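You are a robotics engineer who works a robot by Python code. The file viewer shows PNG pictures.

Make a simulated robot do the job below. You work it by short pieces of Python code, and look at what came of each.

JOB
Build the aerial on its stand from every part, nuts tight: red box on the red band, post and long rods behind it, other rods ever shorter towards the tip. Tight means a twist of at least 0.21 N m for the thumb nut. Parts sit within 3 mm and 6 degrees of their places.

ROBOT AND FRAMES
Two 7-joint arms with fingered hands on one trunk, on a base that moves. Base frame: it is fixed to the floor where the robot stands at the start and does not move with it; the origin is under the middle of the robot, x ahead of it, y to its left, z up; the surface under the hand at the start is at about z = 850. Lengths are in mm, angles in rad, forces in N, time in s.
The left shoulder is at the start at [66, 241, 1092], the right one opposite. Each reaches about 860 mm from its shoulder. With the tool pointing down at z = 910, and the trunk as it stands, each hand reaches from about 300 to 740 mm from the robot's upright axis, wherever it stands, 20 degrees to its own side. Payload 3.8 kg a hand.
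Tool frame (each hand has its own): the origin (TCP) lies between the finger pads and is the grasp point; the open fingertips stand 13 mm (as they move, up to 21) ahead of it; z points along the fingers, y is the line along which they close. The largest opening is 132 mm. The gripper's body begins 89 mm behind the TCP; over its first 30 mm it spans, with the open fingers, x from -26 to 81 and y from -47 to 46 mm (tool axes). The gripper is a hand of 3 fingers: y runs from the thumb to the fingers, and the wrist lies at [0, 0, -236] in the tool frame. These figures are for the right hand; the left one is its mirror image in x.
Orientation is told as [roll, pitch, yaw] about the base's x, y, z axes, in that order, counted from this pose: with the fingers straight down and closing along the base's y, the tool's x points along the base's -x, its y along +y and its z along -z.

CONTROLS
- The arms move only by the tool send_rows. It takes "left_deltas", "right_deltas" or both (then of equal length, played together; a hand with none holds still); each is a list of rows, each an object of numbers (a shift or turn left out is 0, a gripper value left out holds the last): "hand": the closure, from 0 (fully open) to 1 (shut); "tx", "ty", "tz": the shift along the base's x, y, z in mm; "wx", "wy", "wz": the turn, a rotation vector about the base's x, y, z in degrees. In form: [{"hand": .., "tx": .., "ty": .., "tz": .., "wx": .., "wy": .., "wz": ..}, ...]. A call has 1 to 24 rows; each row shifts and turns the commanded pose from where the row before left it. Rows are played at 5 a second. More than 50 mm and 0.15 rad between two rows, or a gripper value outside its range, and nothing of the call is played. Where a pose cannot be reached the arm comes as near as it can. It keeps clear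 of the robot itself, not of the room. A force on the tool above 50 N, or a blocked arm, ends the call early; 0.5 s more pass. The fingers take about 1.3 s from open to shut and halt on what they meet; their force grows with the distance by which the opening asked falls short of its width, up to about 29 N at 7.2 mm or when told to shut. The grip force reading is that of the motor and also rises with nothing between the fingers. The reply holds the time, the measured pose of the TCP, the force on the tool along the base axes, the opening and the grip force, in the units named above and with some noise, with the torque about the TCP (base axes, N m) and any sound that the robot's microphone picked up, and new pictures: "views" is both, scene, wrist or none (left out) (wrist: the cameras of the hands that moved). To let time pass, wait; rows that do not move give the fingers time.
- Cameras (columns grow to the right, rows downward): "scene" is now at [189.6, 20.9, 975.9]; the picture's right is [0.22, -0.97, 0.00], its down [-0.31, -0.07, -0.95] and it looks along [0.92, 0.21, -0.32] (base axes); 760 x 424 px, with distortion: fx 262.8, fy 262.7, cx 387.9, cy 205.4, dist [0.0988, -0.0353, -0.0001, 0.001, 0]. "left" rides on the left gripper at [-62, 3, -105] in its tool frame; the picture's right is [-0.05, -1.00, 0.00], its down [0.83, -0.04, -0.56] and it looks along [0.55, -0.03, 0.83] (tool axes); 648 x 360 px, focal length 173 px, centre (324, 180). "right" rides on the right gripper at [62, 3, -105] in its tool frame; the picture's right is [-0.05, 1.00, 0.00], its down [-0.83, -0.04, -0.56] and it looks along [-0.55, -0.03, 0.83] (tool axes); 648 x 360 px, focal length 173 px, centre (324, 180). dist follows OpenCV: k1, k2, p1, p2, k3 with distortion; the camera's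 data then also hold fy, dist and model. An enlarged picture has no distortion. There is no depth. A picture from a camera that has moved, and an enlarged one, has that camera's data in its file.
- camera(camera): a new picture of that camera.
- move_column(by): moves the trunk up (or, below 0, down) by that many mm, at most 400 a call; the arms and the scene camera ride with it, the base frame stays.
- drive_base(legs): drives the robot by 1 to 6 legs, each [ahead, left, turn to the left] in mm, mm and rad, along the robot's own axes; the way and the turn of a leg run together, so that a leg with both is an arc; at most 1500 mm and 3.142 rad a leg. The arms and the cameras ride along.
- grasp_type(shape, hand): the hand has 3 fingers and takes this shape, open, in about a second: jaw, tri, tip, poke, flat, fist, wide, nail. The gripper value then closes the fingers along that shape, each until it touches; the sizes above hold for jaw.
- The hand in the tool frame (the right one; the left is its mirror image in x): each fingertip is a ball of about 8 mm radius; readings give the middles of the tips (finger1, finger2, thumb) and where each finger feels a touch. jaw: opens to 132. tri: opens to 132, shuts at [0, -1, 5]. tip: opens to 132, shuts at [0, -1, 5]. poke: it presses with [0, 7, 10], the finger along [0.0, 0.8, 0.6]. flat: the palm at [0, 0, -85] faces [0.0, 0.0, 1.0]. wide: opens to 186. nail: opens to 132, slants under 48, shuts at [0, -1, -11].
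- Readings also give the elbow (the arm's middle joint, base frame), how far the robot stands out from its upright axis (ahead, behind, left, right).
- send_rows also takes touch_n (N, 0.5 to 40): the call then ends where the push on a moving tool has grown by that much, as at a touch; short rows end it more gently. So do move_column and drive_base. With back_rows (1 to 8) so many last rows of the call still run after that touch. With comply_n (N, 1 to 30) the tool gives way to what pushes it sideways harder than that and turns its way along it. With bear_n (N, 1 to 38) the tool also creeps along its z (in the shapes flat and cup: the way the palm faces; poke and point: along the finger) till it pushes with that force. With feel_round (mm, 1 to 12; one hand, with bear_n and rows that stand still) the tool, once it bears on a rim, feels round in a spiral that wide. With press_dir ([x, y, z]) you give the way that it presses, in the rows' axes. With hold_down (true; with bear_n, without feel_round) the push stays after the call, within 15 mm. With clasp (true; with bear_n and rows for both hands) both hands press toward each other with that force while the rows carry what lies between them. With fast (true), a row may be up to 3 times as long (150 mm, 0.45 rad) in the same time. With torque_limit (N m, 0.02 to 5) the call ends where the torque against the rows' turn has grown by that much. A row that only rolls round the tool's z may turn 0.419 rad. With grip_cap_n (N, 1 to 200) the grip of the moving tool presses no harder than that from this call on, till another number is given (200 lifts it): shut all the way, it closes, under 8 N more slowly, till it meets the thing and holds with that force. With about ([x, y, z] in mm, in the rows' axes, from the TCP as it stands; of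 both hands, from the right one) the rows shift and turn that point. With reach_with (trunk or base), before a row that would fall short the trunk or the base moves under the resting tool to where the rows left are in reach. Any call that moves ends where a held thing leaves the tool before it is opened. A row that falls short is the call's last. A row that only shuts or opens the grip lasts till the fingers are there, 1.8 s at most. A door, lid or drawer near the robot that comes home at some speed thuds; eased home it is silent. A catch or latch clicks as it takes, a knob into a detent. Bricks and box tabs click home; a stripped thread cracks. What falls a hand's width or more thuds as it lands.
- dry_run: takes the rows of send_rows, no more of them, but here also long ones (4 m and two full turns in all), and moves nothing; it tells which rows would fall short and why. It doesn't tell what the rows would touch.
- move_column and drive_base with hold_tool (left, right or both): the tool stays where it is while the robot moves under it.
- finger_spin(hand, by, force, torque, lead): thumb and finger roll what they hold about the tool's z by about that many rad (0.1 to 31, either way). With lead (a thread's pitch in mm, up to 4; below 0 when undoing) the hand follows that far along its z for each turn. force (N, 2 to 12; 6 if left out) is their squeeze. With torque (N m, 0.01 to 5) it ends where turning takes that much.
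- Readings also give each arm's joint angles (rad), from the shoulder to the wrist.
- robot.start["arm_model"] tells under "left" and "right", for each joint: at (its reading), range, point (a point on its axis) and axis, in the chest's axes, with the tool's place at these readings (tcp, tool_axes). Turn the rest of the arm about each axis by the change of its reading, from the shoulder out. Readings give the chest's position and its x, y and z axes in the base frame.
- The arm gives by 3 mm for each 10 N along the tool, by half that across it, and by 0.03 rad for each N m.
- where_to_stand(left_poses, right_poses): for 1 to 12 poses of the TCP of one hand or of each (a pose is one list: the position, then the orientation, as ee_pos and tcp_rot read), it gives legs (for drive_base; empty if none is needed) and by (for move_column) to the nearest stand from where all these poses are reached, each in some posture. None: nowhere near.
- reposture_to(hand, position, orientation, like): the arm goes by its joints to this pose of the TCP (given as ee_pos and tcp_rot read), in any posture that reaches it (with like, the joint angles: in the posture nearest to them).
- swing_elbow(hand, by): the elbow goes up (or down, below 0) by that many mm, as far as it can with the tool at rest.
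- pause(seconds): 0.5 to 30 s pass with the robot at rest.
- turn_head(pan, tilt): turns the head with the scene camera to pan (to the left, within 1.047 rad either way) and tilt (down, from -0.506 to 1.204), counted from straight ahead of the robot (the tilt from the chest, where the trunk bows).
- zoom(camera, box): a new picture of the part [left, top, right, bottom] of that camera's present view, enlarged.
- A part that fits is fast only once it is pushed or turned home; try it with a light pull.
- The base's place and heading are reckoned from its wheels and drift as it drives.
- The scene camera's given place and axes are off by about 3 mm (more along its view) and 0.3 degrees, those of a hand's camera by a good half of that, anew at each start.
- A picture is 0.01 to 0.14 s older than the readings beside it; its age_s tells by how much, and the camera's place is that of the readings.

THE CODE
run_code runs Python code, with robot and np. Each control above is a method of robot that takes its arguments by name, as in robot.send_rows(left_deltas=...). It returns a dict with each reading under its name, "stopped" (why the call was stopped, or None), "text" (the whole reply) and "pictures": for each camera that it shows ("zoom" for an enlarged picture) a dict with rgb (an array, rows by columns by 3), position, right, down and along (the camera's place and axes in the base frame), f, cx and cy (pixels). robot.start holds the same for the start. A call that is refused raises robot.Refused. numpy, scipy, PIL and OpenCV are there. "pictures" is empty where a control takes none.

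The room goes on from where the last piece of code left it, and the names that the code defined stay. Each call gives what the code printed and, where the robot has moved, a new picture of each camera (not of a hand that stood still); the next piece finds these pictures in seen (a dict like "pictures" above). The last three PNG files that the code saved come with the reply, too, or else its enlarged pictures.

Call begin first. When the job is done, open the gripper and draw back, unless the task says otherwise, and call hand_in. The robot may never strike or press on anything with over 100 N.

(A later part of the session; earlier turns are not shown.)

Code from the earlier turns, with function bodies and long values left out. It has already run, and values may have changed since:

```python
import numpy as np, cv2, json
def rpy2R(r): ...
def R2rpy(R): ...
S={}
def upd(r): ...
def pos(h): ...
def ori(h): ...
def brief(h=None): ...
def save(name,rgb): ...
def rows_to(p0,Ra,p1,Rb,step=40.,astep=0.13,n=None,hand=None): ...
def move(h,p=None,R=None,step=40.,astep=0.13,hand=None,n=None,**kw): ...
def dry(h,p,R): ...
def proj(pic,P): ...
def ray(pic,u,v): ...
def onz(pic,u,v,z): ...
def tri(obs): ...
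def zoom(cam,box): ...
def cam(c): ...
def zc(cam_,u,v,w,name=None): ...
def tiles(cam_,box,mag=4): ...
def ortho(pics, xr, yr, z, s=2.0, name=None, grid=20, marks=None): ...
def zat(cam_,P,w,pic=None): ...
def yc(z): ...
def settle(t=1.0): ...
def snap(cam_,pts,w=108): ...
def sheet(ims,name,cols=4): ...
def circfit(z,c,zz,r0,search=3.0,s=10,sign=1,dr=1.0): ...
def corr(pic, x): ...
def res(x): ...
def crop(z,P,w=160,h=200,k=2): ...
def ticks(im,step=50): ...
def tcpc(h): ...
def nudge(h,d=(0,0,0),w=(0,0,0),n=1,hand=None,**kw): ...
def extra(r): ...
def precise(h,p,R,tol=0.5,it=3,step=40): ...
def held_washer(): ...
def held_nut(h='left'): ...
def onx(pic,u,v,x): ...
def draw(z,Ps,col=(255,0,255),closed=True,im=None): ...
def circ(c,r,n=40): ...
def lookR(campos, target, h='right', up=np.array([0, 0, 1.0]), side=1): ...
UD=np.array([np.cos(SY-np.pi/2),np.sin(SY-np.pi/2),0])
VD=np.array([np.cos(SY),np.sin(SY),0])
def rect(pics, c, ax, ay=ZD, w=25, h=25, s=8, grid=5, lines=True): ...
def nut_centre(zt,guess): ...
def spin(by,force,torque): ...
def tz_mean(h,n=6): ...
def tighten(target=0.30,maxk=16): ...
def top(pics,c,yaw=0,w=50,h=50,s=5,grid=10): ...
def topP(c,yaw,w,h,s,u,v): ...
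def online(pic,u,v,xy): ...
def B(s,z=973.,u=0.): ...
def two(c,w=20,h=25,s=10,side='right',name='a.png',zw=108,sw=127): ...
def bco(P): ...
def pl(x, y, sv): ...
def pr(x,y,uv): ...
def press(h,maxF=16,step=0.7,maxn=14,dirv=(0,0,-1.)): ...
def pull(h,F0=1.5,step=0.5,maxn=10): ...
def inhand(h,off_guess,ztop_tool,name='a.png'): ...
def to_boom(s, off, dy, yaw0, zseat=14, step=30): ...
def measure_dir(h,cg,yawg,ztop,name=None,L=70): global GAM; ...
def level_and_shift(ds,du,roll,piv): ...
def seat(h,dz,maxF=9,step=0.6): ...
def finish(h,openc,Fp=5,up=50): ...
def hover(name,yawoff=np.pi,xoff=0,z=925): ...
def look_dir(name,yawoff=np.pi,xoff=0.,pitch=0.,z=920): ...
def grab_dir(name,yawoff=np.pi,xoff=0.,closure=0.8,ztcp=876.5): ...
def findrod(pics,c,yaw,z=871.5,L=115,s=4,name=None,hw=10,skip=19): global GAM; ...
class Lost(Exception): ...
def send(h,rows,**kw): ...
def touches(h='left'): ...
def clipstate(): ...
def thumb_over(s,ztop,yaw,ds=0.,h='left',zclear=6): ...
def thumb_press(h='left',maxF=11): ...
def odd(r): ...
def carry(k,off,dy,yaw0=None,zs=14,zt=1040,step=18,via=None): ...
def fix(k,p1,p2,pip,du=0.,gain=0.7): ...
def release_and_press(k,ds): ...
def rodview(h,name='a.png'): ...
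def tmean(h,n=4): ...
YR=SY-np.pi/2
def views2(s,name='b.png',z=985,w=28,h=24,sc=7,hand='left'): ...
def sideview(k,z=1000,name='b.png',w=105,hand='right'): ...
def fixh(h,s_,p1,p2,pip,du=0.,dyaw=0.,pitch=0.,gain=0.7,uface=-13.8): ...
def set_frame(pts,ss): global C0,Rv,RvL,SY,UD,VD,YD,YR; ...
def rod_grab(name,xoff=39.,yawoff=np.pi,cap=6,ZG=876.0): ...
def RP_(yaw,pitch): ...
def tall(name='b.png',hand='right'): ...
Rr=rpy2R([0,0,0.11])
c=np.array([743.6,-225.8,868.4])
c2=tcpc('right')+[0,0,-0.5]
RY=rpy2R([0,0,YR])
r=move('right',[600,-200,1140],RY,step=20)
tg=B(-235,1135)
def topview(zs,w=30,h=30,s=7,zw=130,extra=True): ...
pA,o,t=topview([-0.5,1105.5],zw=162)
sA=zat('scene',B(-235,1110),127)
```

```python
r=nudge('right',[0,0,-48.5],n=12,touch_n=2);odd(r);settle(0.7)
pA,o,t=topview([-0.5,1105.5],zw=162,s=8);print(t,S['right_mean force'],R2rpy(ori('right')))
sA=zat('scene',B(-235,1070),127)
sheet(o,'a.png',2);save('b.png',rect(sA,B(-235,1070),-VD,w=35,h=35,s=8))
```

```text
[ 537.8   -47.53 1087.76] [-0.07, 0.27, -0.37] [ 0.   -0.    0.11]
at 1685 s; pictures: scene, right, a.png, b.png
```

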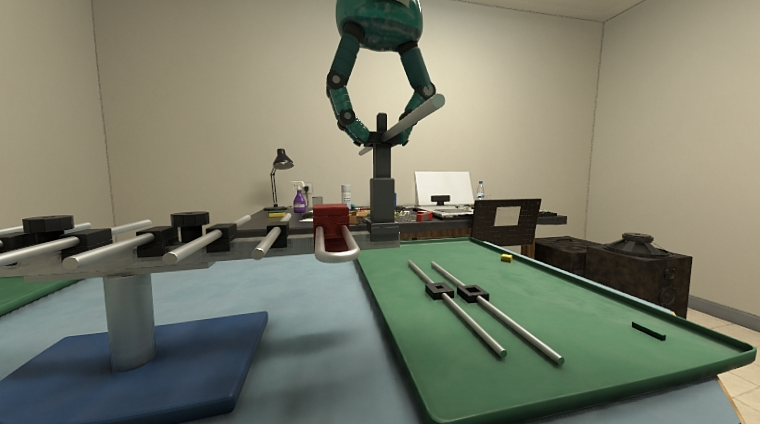

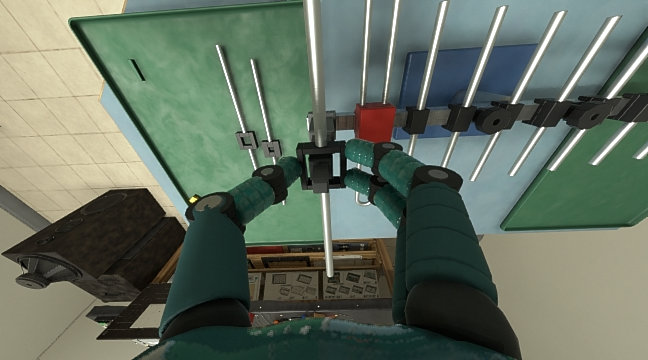

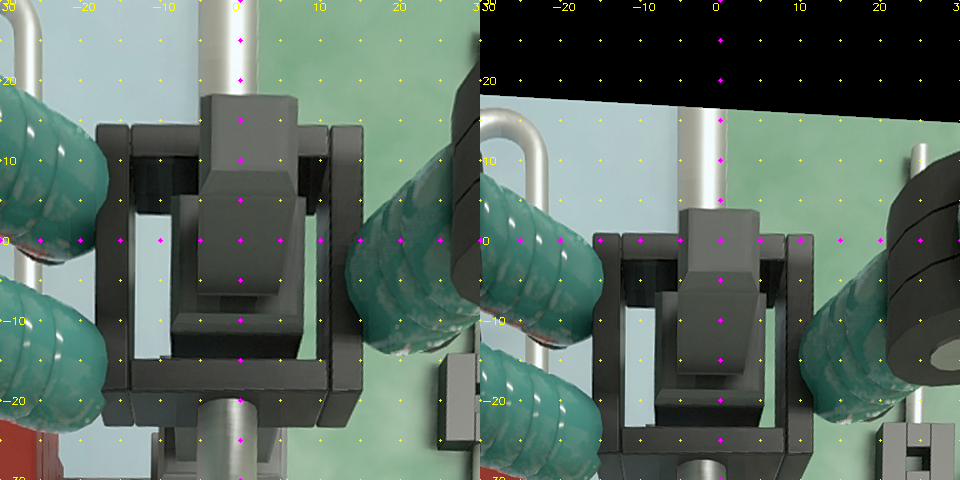

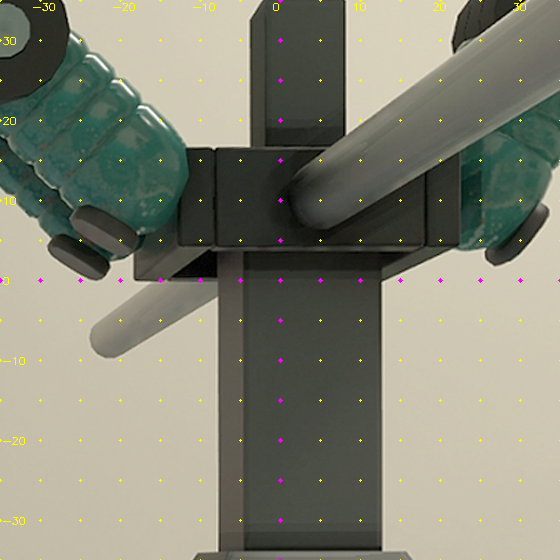

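```python
r=nudge('right',1.0*UD-1.1*VD+[0,0,-33],n=11,touch_n=2);odd(r);settle(0.7)
pA,o,t=topview([-0.5,1105.5,1085.],zw=200,s=7,h=32,w=25);print(t,S['right_mean force'],R2rpy(ori('right')))
sA=zat('scene',B(-235,1045),127)
sheet(o,'a.png',3);save('b.png',rect(sA,B(-235,1045),-VD,w=35,h=25,s=10))
```

```text
[ 539.8   -49.83 1055.06] [0.08, 0.23, -0.37] [ 0.   -0.    0.11]
at 1688 s; pictures: scene, right, a.png, b.png
```

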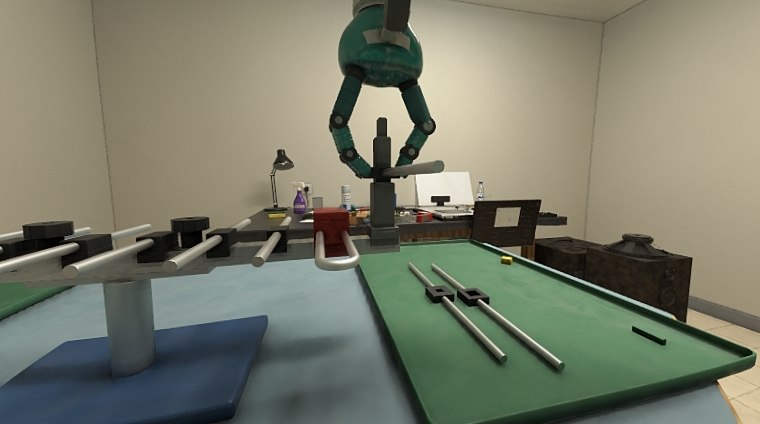

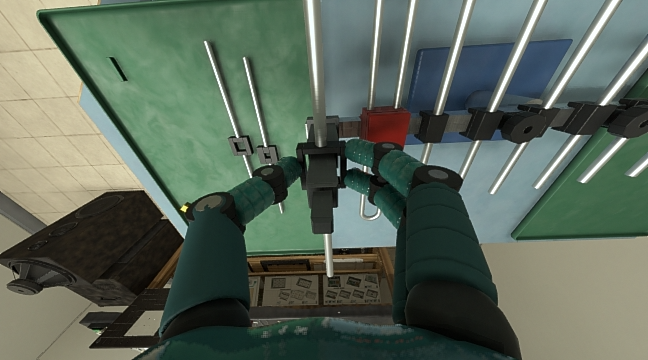

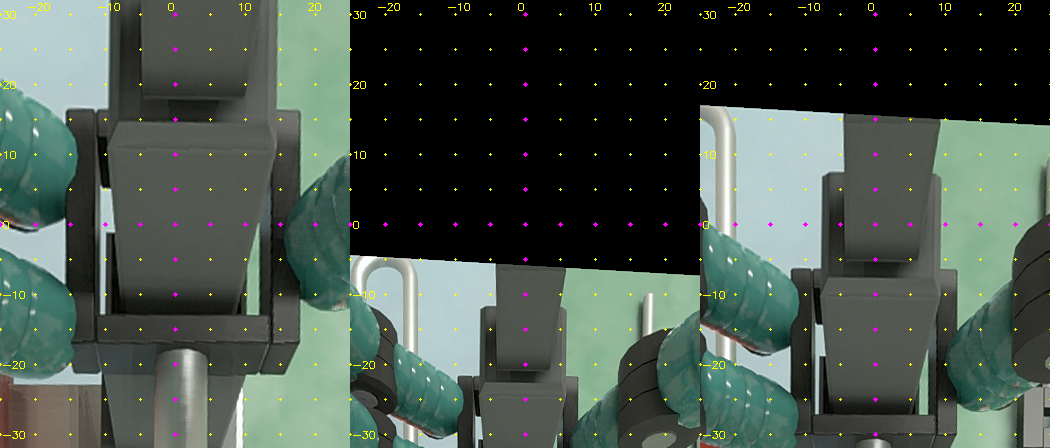

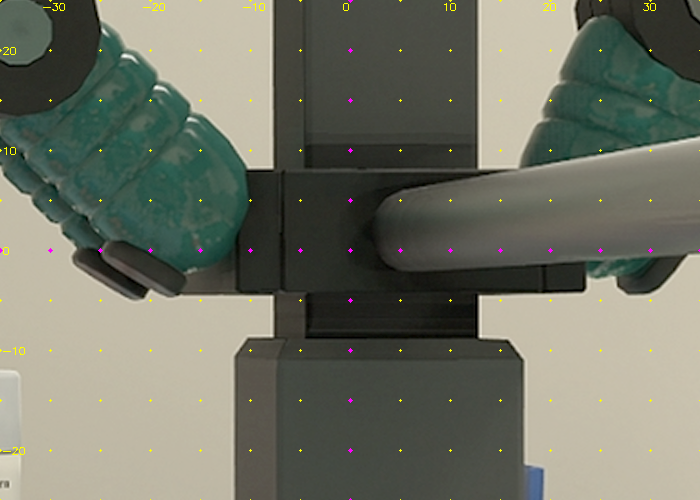

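```python
r=nudge('right',-1.0*UD+[0,0,-2],n=2,touch_n=2);odd(r);settle(0.4)
r=nudge('right',[0,0,-12],n=10,touch_n=2);odd(r);settle(0.6);print(tcpc('right'),S['right_mean force'])
if not r['stopped']:
    r=nudge('right',[0,0,-14],n=10,touch_n=2);odd(r);settle(0.6);print(tcpc('right'),S['right_mean force'])
sA=zat('scene',B(-235,1060),260);save('b.png',rect(sA,B(-235,1050),-VD,w=50,h=80,s=5,grid=10))
```

```text
Traceback (most recent call last):
  File "code172", line 1, in <module>
    r=nudge('right',-1.0*UD+[0,0,-2],n=2,touch_n=2);odd(r);settle(0.4)
                                                           ~~~~~~^^^^^
  File "code15", line 4, in settle
    def settle(t=1.0): return upd(robot.pause(seconds=t))
                                  ~~~~~~~~~~~^^^^^^^^^^^
Refused: 0.4 is not a number from 0.5 to 30
at 1689 s; pictures: scene
```

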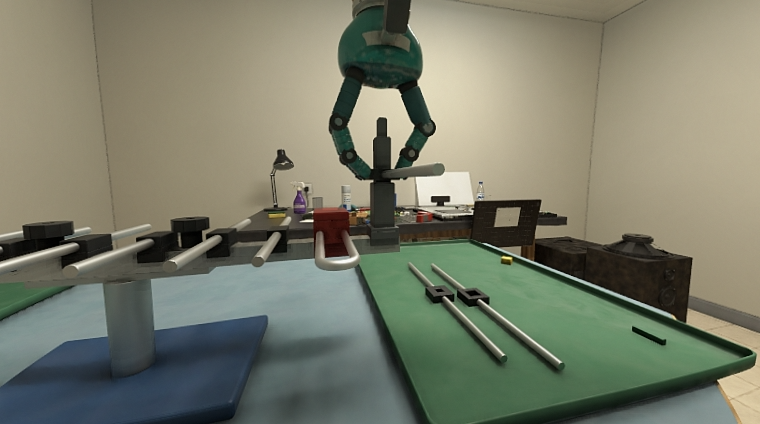

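```python
settle(0.5)
r=nudge('right',[0,0,-12],n=10,touch_n=2);odd(r);settle(0.6);print(tcpc('right'),S['right_mean force'])
if not r['stopped']:
    r=nudge('right',[0,0,-14],n=10,touch_n=2);odd(r);settle(0.6);print(tcpc('right'),S['right_mean force'])
sA=zat('scene',B(-235,1060),260);save('b.png',rect(sA,B(-235,1050),-VD,w=50,h=80,s=5,grid=10))
```

```text
STOPPED: stopped in row 6 (right hand): the force on the tool changed by as much as was asked; the commanded pose now l
[ 539.9   -49.68 1049.33] [-1.88, -0.29, -1.1]
at 1692 s; pictures: scene, right, b.png
```

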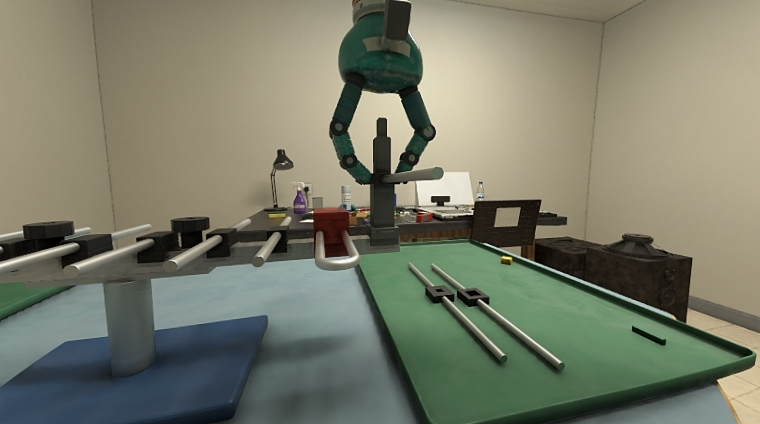

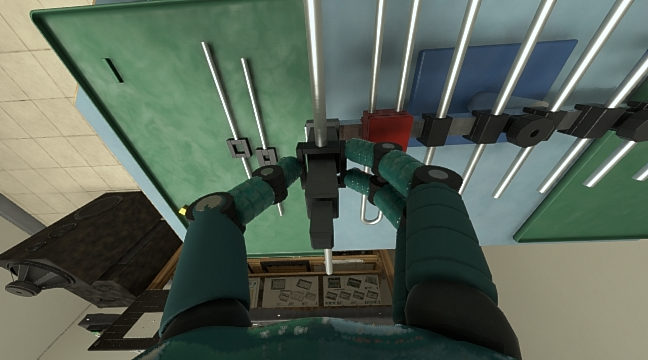

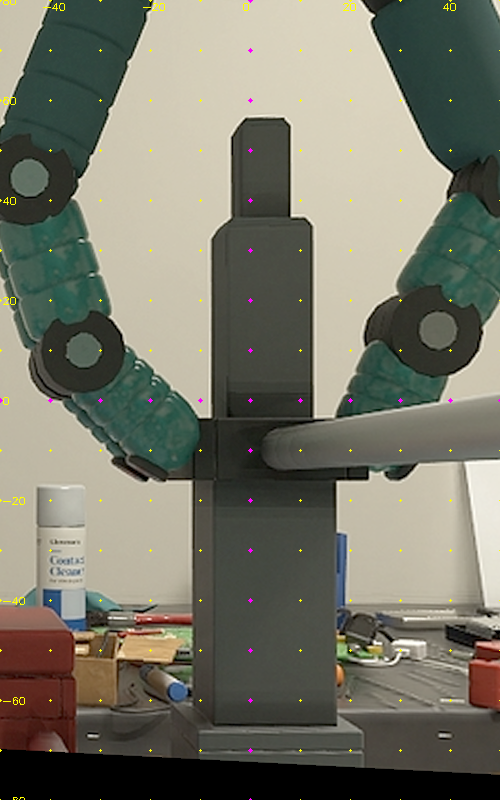

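```python
def slide(zmin,step=3.,maxF=4.):
    for k in range(20):
        F=np.array(S['right_mean force']);z=tcpc('right')[2]
        if z<zmin+0.7: break
        d=np.clip(F[:2]*0.25,-0.6,0.6)*(np.abs(F[:2])>0.7)
        dz=min(step,z-zmin)
        r=nudge('right',[d[0],d[1],-dz],n=3,touch_n=3);h=odd(r);r=settle(0.5);h+=odd(r)
        F=np.array(S['right_mean force']);print(k,tcpc('right'),F)
        if F[2]>maxF or h: break
nudge('right',[-0.7,0,0]);settle(0.5);print(S['right_mean force'])
slide(1026)
sA=zat('scene',B(-235,1060),260);save('b.png',rect(sA,B(-235,1050),-VD,w=50,h=80,s=5,grid=10))
```

```text
[-0.75, -0.51, -0.37]
0 [ 540.21  -50.25 1047.86] [-0.32  0.26 -0.37]
1 [ 538.89  -49.95 1043.23] [-0.95 -0.09  0.28]
2 [ 537.91  -49.95 1041.96] [1.25 0.29 0.12]
3 [ 539.4   -49.53 1038.76] [-0.05 -0.05  0.03]
4 [ 537.58  -49.82 1035.35] [0.58 1.34 0.45]
5 [ 538.49  -50.75 1031.43] [-2.4   0.99  0.81]
6 [ 539.4   -49.33 1029.26] [-0.7  -0.18  0.25]
7 [ 538.2   -49.63 1025.36] [0.35 0.18 0.25]
at 1705 s; pictures: scene, right, b.png
```

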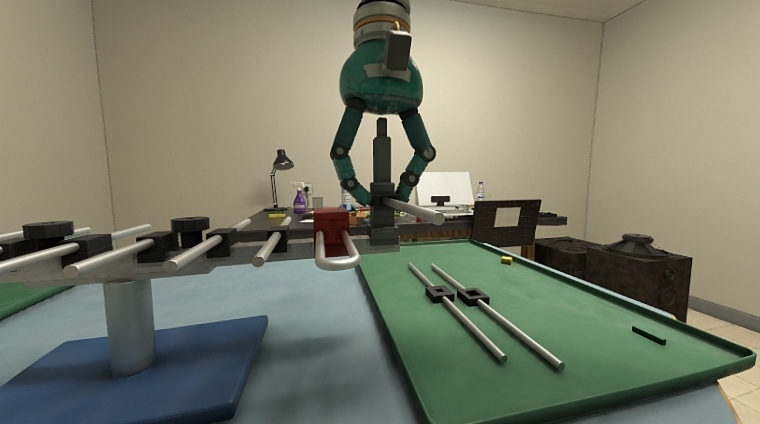

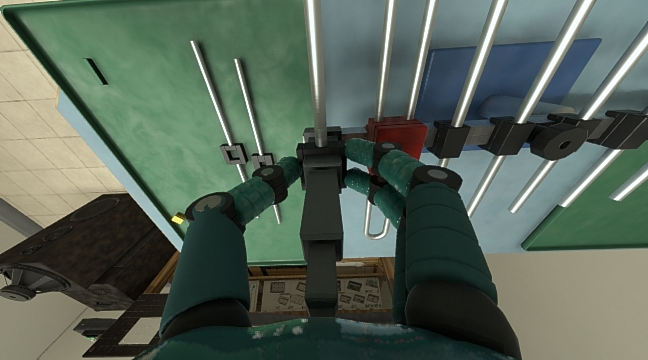

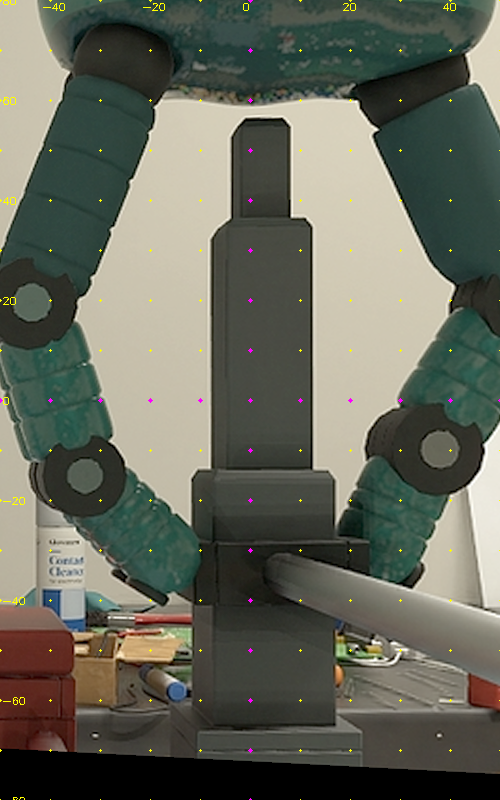

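```python
r=upd(robot.send_rows(right_deltas=[{'hand':0.70}],grip_cap_n=200));print(r['stopped']);odd(r)
r=settle(1.0);odd(r);print(S['right_finger_gap'],S['right_mean force'])
sA=zat('scene',B(-235,1020),190);save('b.png',rect(sA,B(-235,1010),-VD,w=50,h=45,s=8,grid=10))
```

```text
None
39.5 [-0.05, -0.09, 0.29]
at 1707 s; pictures: scene, right, b.png
```

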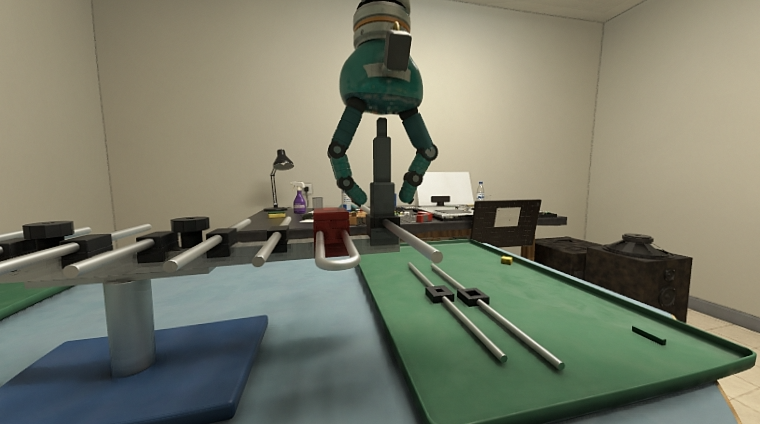

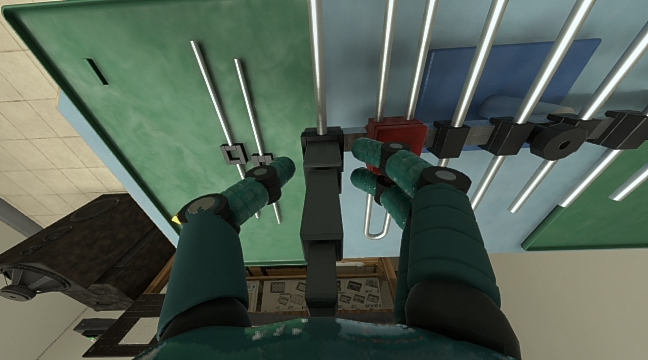

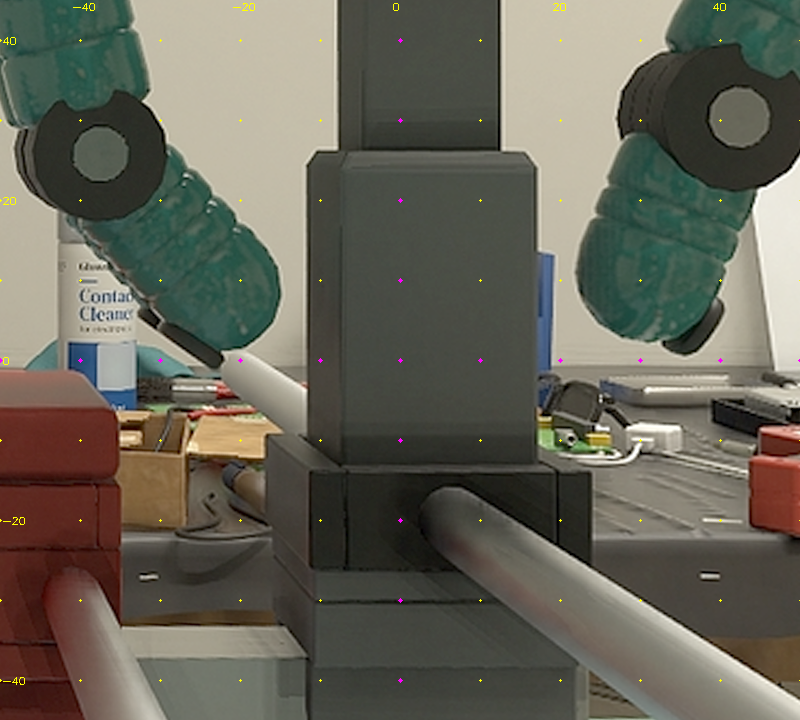

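```python
r=move('right',B(-235,1140),RY,step=15);odd(r)
r=move('right',[600,-220,1120],RY,step=30);odd(r)
send('right',[{'hand':0.6}])
precise('right',[600,-200,925],Rr,it=1,step=30)
c=np.array([612,-175,866.4])
T=tiles('right',[230,20,460,220],4)
save('a.png',top(T,c,0.11,w=55,h=75,s=6,grid=5))
```

```text
at 1716 s; pictures: scene, right, a.png
```

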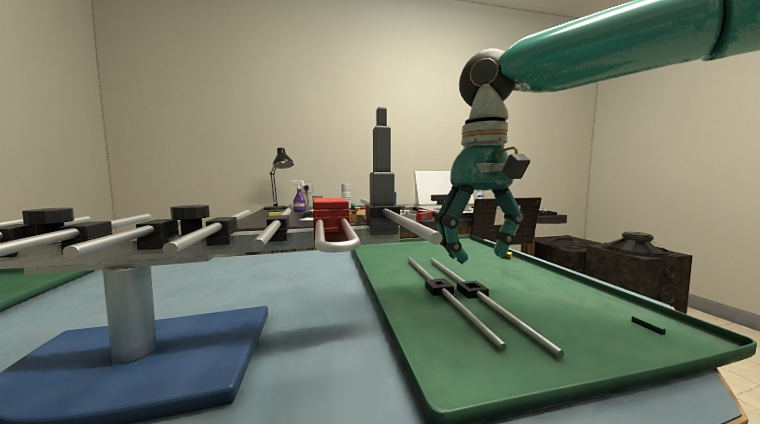

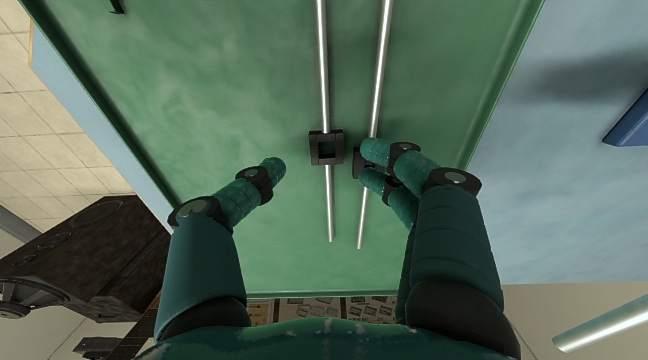

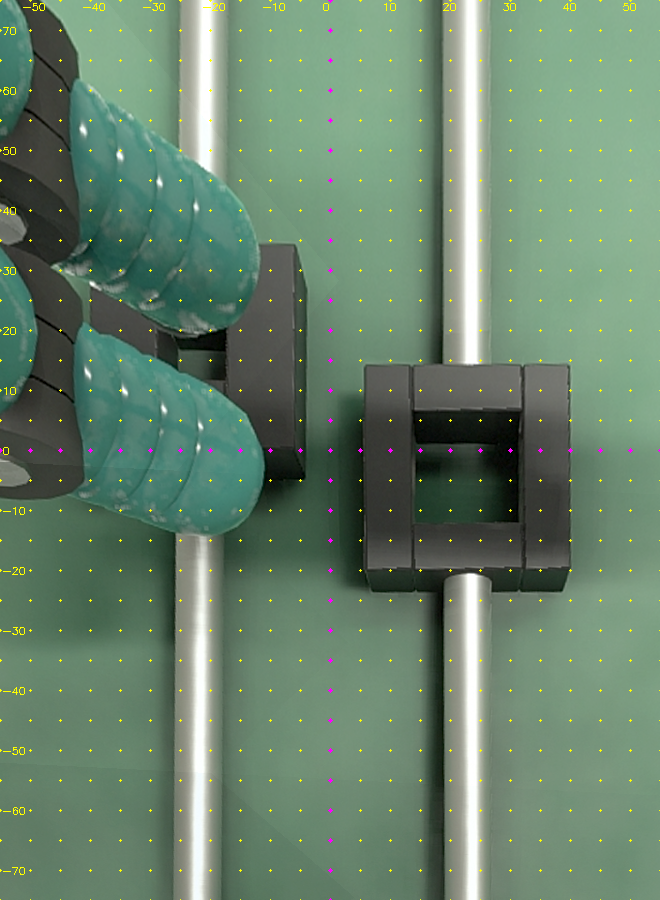

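```python
ur=np.array([np.cos(.11),np.sin(.11),0]);vr=np.array([-np.sin(.11),np.cos(.11),0])
cm=np.array([611.8,-198.1,866.4]);g=cm-45*ur
send('right',[{'hand':0.83}])
precise('right',[g[0],g[1],885],Rr,it=2,step=15)
r=nudge('right',[0,0,-11],n=5,touch_n=1.5);odd(r)
r=nudge('right',[0,0,-7],n=8,touch_n=1.5);odd(r);settle(0.6);print(tcpc('right'),S['right_mean force'],S['right_finger_gap'])
pA=snap('right',[g],216)[0];sA=zat('scene',g,110)
sheet([top(pA,g-[0,0,4],0.11,w=45,h=30,s=7,grid=5),sA['rgb']],'a.png',1)
```

```text
STOPPED: stopped in row 8 (right hand): the force on the tool changed by as much as was asked; the commanded pose now l
[ 566.82 -201.31  869.31] [0.15, -0.19, 0.18] 21.5
at 1726 s; pictures: scene, right, a.png
```

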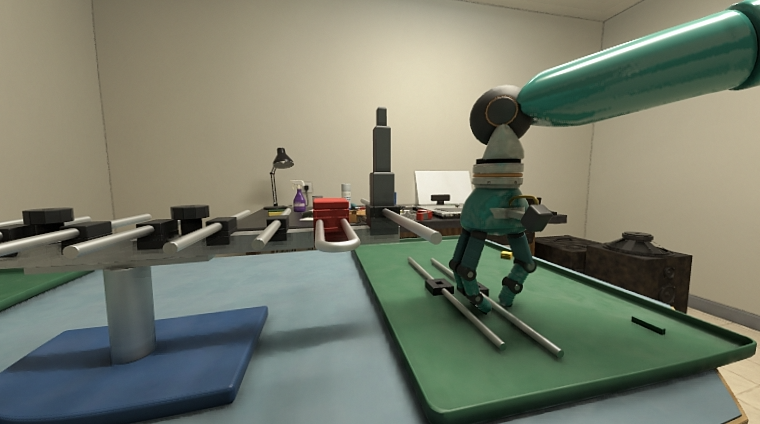

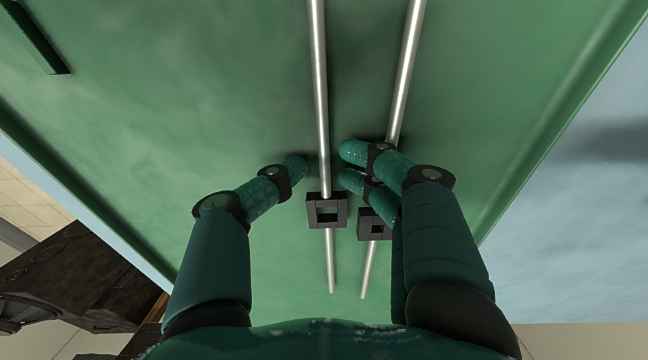

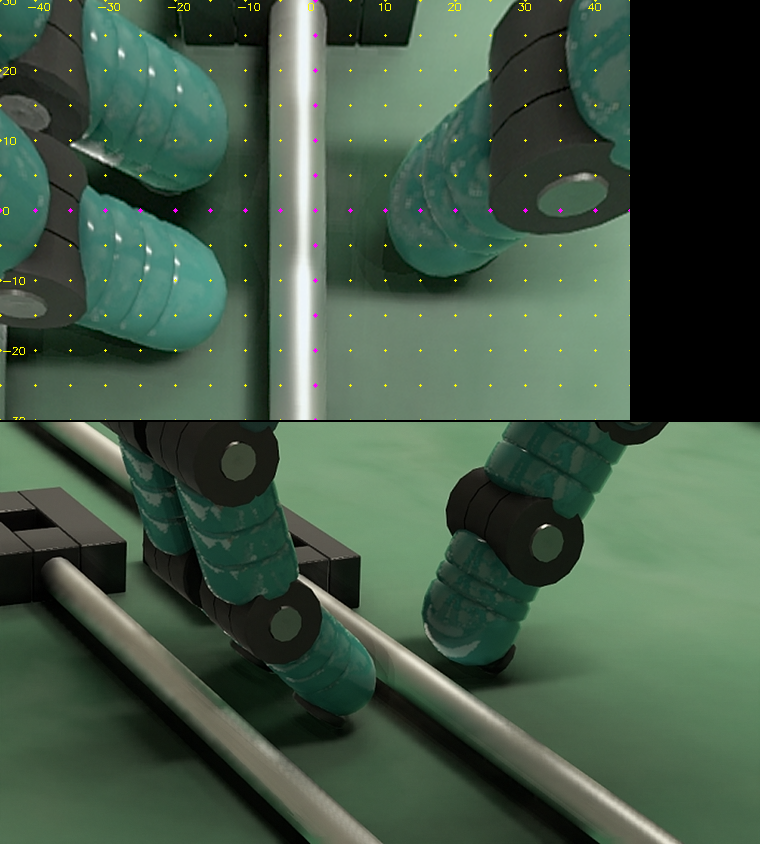

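```python
r=send('right',[{'hand':0.93}],grip_cap_n=3);odd(r);settle(0.8)
print(S['right_finger_gap'],S['right_finger_force'],touches('right'),S['right_mean force'])
r=nudge('right',-35*vr,n=12);odd(r);settle(0.6)
print(tcpc('right'),S['right_finger_gap'],S['right_finger_force'],touches('right'),S['right_mean force'])
r=upd(robot.send_rows(right_deltas=[{'hand':0.8}],grip_cap_n=200));odd(r);settle(0.5)
r=nudge('right',[0,0,45],n=5);odd(r)
send('right',[{'hand':0.62}])
cm2=cm-35*vr
precise('right',[cm2[0],cm2[1],905],Rr,it=1,step=20)
pA=snap('right',[cm2],162)[0]
save('a.png',top(pA,cm2,0.11,w=35,h=32,s=9,grid=5));print(cm2)
```

```text
8.1 0.1 None [-0.16, 0.14, 0.0]
STOPPED: stopped in row 2 (right hand): the held thing left the tool; the commanded pose is now the measured one
Traceback (most recent call last):
  File "code178", line 3, in <module>
    r=nudge('right',-35*vr,n=12);odd(r);settle(0.6)
  File "code25", line 6, in nudge
    return send(h,[dict(row) for i in range(n)],**kw)
  File "code95", line 9, in send
    if 'left the tool' in r['stopped']: odd(r);raise Lost(r['stopped'])
                                               ^^^^^^^^^^^^^^^^^^^^^^^^
Lost: stopped in row 2 (right hand): the held thing left the tool; the commanded pose is now the measured one
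at 1729 s; pictures: scene, right
```

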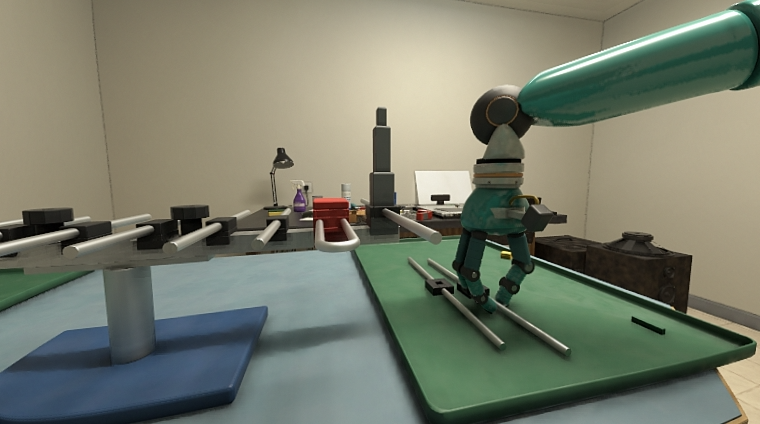

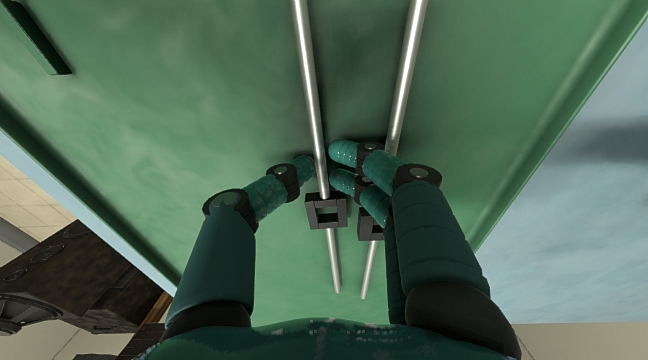

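```python
r=send('right',[{'hand':1.0}],grip_cap_n=4);odd(r);settle(0.8)
print(S['right_finger_gap'],S['right_finger_force'],touches('right'),S['right_mean force'])
r=nudge('right',-8*vr,n=4);odd(r);settle(0.6)
print(tcpc('right'),S['right_finger_gap'],S['right_finger_force'],touches('right'),S['right_mean force'])
```

```text
3.1 3.6 [[11.0, 3.2, 7.9], [-11.4, 4.1, 8.4], [-0.1, -3.9, 6.6]] [-0.27, 0.14, 0.14]
[ 566.82 -210.01  870.31] 3.5 3.8 [[11.4, 2.8, 7.4], [-11.4, 4.9, 8.0], [-0.2, -3.2, 7.1]] [-1.06, 1.02, 2.84]
at 1733 s; pictures: scene, right
```

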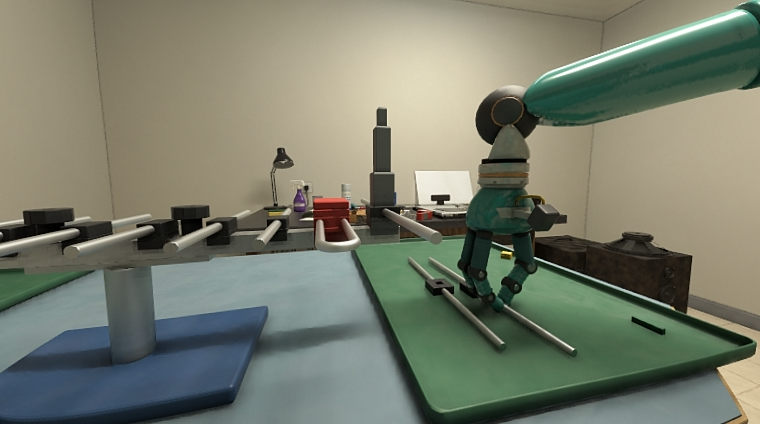

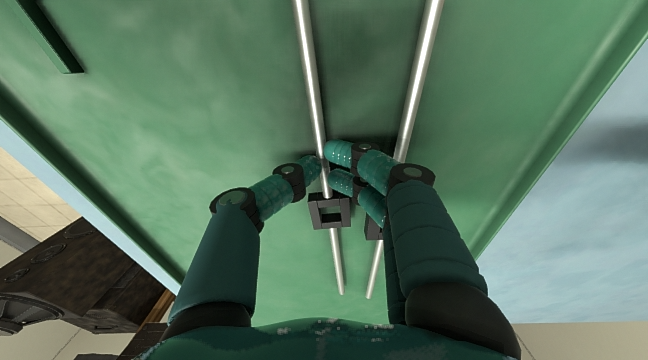

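```python
r=nudge('right',[0,0,1.0]);settle(0.5);print(S['right_mean force'])
r=nudge('right',-30*vr,n=12);odd(r);settle(0.6)
print(tcpc('right'),S['right_finger_gap'],S['right_finger_force'],touches('right'),S['right_mean force'])
r=upd(robot.send_rows(right_deltas=[{'hand':0.8}],grip_cap_n=200));odd(r);settle(0.5)
r=nudge('right',[0,0,40],n=5);odd(r)
send('right',[{'hand':0.62}])
cm2=cm-35*vr
precise('right',[cm2[0],cm2[1],905],Rr,it=1,step=20)
pA=snap('right',[cm2],162)[0]
save('a.png',top(pA,cm2,0.11,w=35,h=32,s=9,grid=5));print(cm2)
T=tiles('right',[270,0,380,300],3);print(findrod(T,cm2,0.16,z=860.4,L=110))
```

```text
[-0.44, 0.64, 1.17]
[ 570.32 -240.28  871.63] 0.8 3.8 [[11.4, 1.5, 9.3], [-11.7, 4.8, 9.1], [1.5, -2.6, 8.5]] [-0.2, 1.42, 2.76]
[ 615.64 -232.89  866.4 ]
{'yaw': np.float64(0.20925343177380923), 'c': array([ 615.64, -232.89,  860.4 ]), 'ax': array([0.99, 0.16, 0.  ]), 'ay': array([-0.16,  0.99,  0.  ]), 'pf': array([0.05, 2.11]), 'ends': (np.float64(-83.875), np.float64(109.875)), 'width': (7.0, 608, -83.875, 109.875)}
at 1745 s; pictures: scene, right, a.png
```

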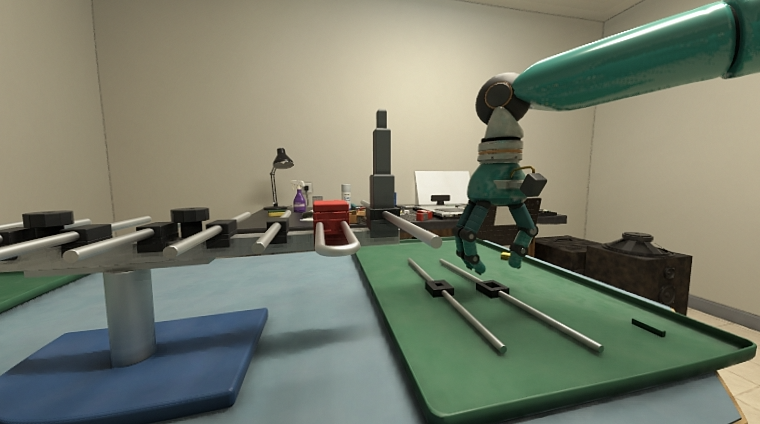

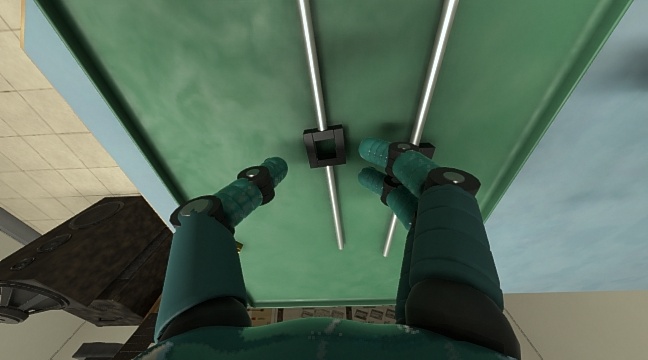

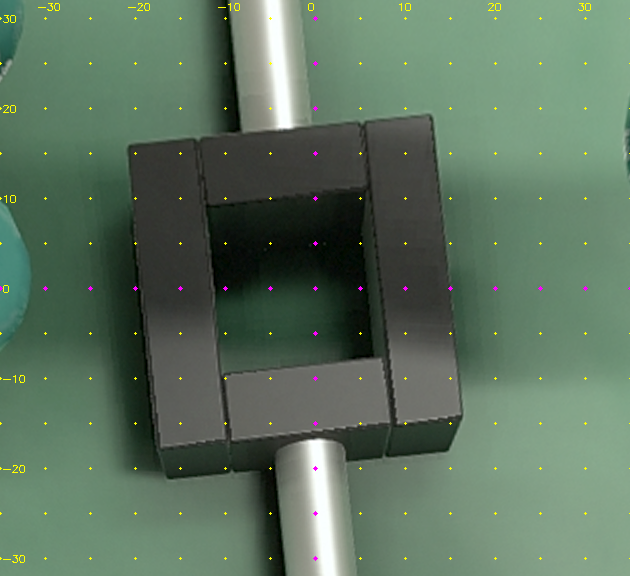

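```python
def over_collar(c,yaw):
    R=rpy2R([0,0,yaw])
    send('right',[{'hand':0.67}])
    precise('right',[c[0],c[1],888],R,it=2,step=15)
    r=nudge('right',[0,0,-14],n=6,touch_n=2);odd(r);settle(0.6);print(tcpc('right'),S['right_mean force'])
    t=tcpc('right');cc=np.array([t[0],t[1],866.4])
    pA=snap('right',[cc],216)[0]
    save('a.png',top(pA,cc,yaw,w=40,h=30,s=9,grid=5))
over_collar([616.3,-230.6],0.209)
```

```text
[ 615.81 -231.05  873.8 ] [-0.03, 0.16, 0.27]
at 1751 s; pictures: scene, right, a.png
```

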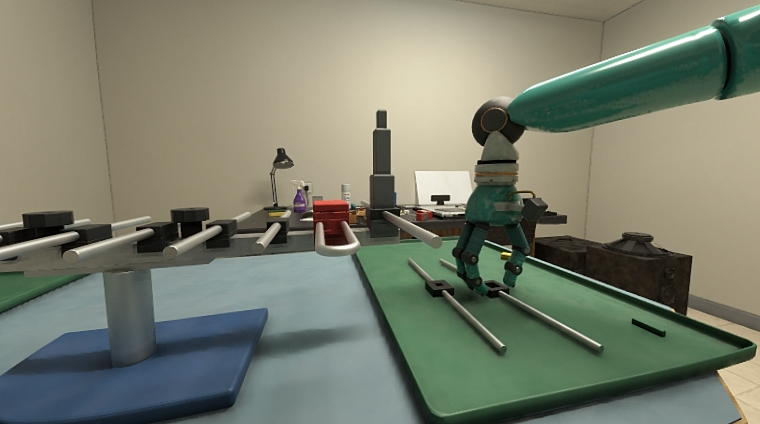

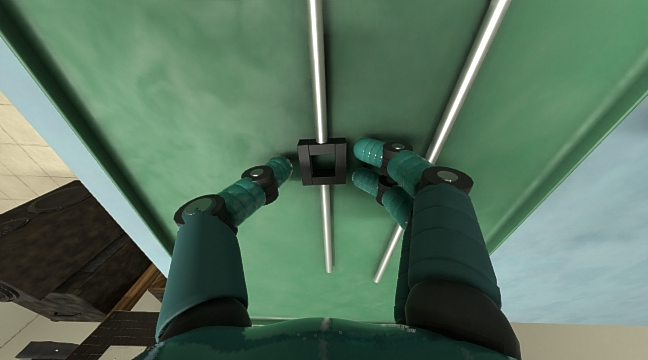

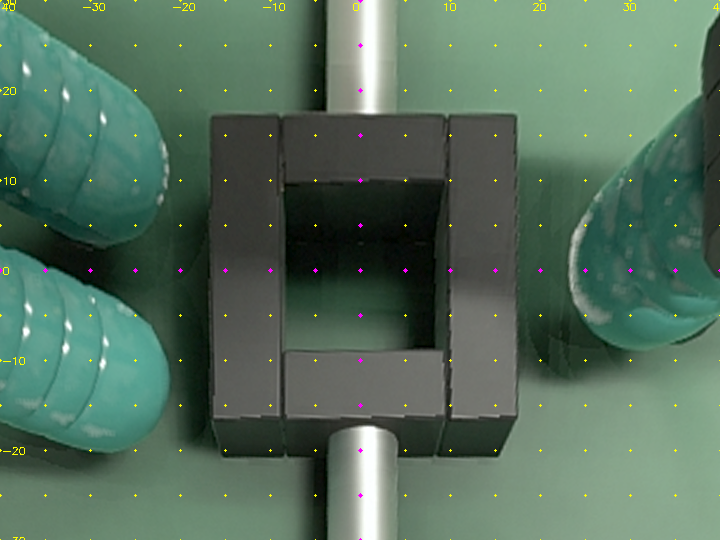

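```python
def take_collar(yaw,d=(0,0,0)):
    send('right',[{'hand':0.70}]);settle(0.5)
    r=nudge('right',np.array(d)+[0,0,-7],n=8,touch_n=1.5);odd(r);settle(0.6);print(tcpc('right'),S['right_mean force'],touches('right'),S['right_finger_gap'])
    r=send('right',[{'hand':1.0}],grip_cap_n=12);odd(r);settle(0.8)
    print(S['right_finger_gap'],S['right_finger_force'],touches('right'),S['right_mean force'])
    r=nudge('right',[0,0,24],n=6);odd(r);settle(0.8)
    print(tcpc('right'),S['right_finger_gap'],S['right_finger_force'],touches('right'),S['right_mean force'])
    c2=tcpc('right')+[0,0,-2.3]
    sA=zat('scene',c2,150);pA=snap('right',[c2],216)[0]
    sheet([top(pA,c2,yaw,w=45,h=30,s=7,grid=5),sA['rgb']],'a.png',1)
take_collar(0.209,(0.4,0,0))
```

```text
STOPPED: stopped in row 8 (right hand): the force on the tool changed by as much as was asked; the commanded pose now l
[ 615.71 -231.15  869.6 ] [-0.3, 0.2, -0.13] None 40.1
31.2 12.0 [[11.8, 17.2, 4.4], [-11.4, 16.8, 5.1], [-0.4, -16.2, 4.5]] [-0.29, 0.16, -0.12]
[ 615.51 -231.15  892.8 ] 31.2 12.0 [[11.7, 18.1, 5.3], [-10.1, 16.9, 5.1], [0.0, -16.7, 3.9]] [0.3, 0.06, -0.31]
at 1761 s; pictures: scene, right, a.png
```

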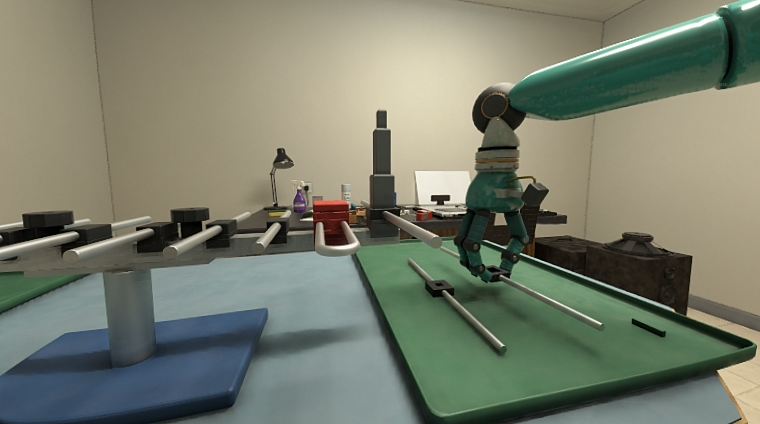

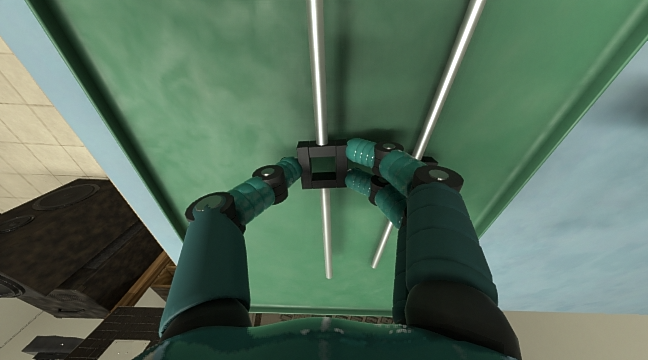

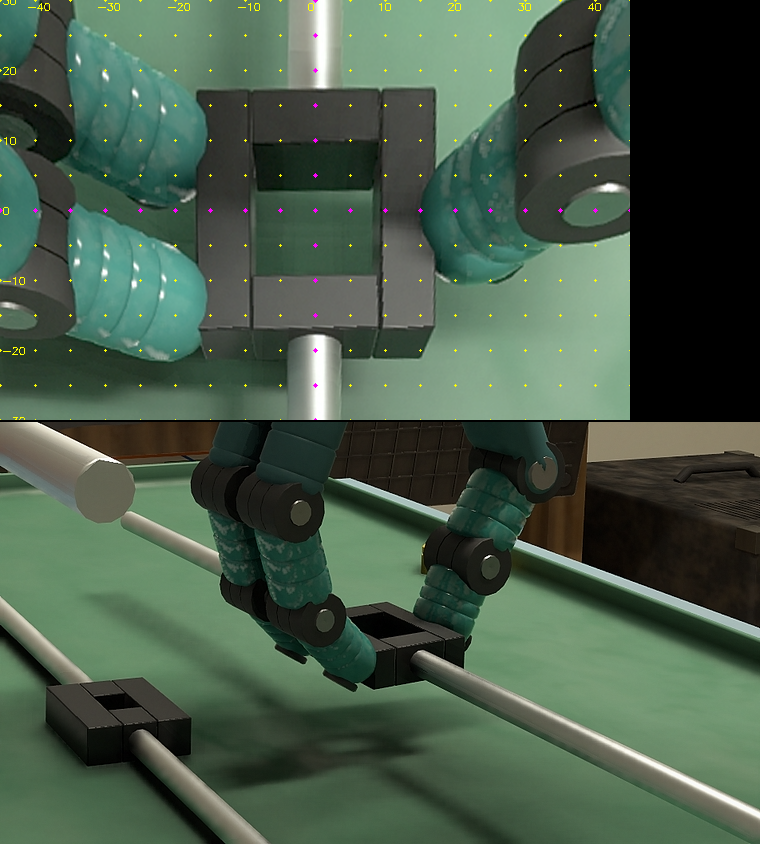

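```python
r=move('right',[610,-226,1000],RY,step=15);odd(r)
r=move('right',[590,-200,1140],RY,step=20);odd(r)
PA=np.array([539.3,-49.6,0])
precise('right',PA+[0,0,1135],RY,it=2,step=15);settle(0.5)
print(tcpc('right'),R2rpy(ori('right')),touches('right'))
r=nudge('right',[0,0,-11],n=5,touch_n=2);odd(r);settle(0.7)
pA,o,t=topview([-2.3,1106],zw=162,s=8);print(t)
sA=zat('scene',B(-235,1100),127)
sheet(o,'a.png',2);save('b.png',rect(sA,B(-235,1105),-VD,w=35,h=30,s=8))
```

```text
[ 537.41  -48.37 1136.15] [0.   0.01 0.12] [[11.9, 16.8, 5.5], [-11.7, 16.8, 5.1], [-0.2, -17.3, 4.2]]
[ 538.41  -48.57 1126.25]
at 1774 s; pictures: scene, right, a.png, b.png
```

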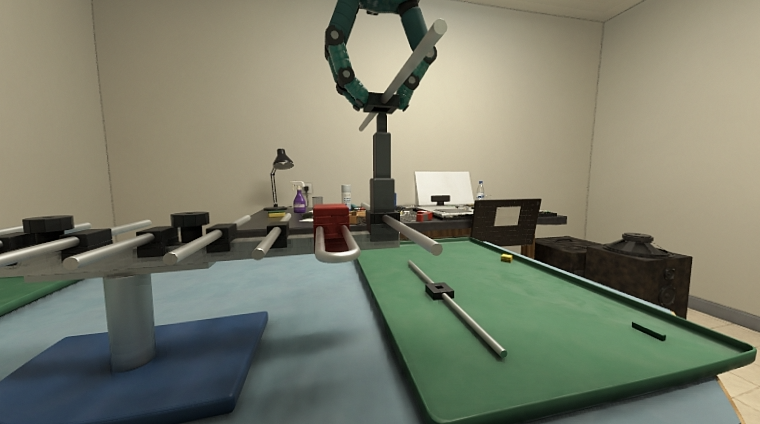

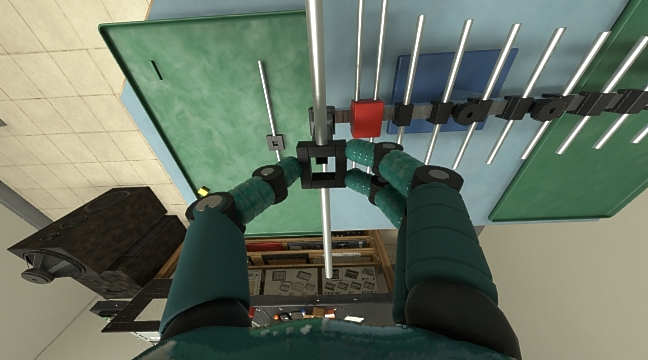

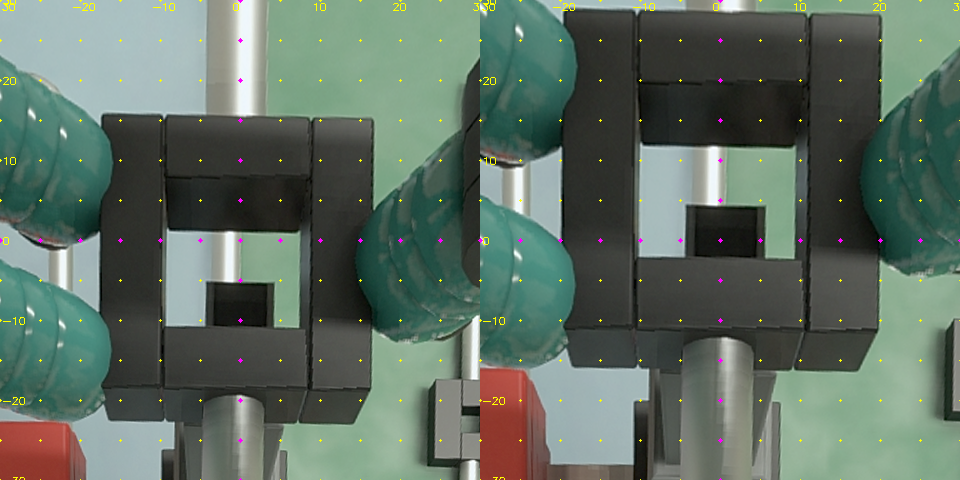

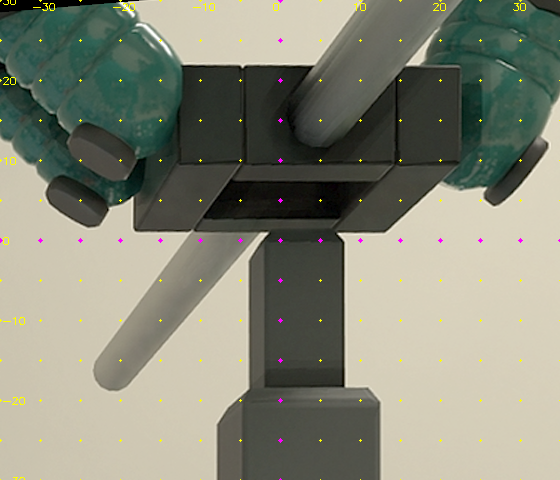

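```python
r=nudge('right',1.2*UD-0.9*VD+[0,0,-22],n=9,touch_n=2);odd(r);settle(0.7)
pA,o,t=topview([-2.3,1106],zw=162,s=9,w=25,h=25);print(t,S['right_mean force'],R2rpy(ori('right')))
sA=zat('scene',B(-235,1095),127)
sheet(o,'a.png',2);save('b.png',rect(sA,B(-235,1095),-VD,w=35,h=25,s=9))
```

```text
[ 539.9   -50.37 1103.7 ] [0.03, -0.37, -0.15] [-0.    0.01  0.12]
at 1777 s; pictures: scene, right, a.png, b.png
```

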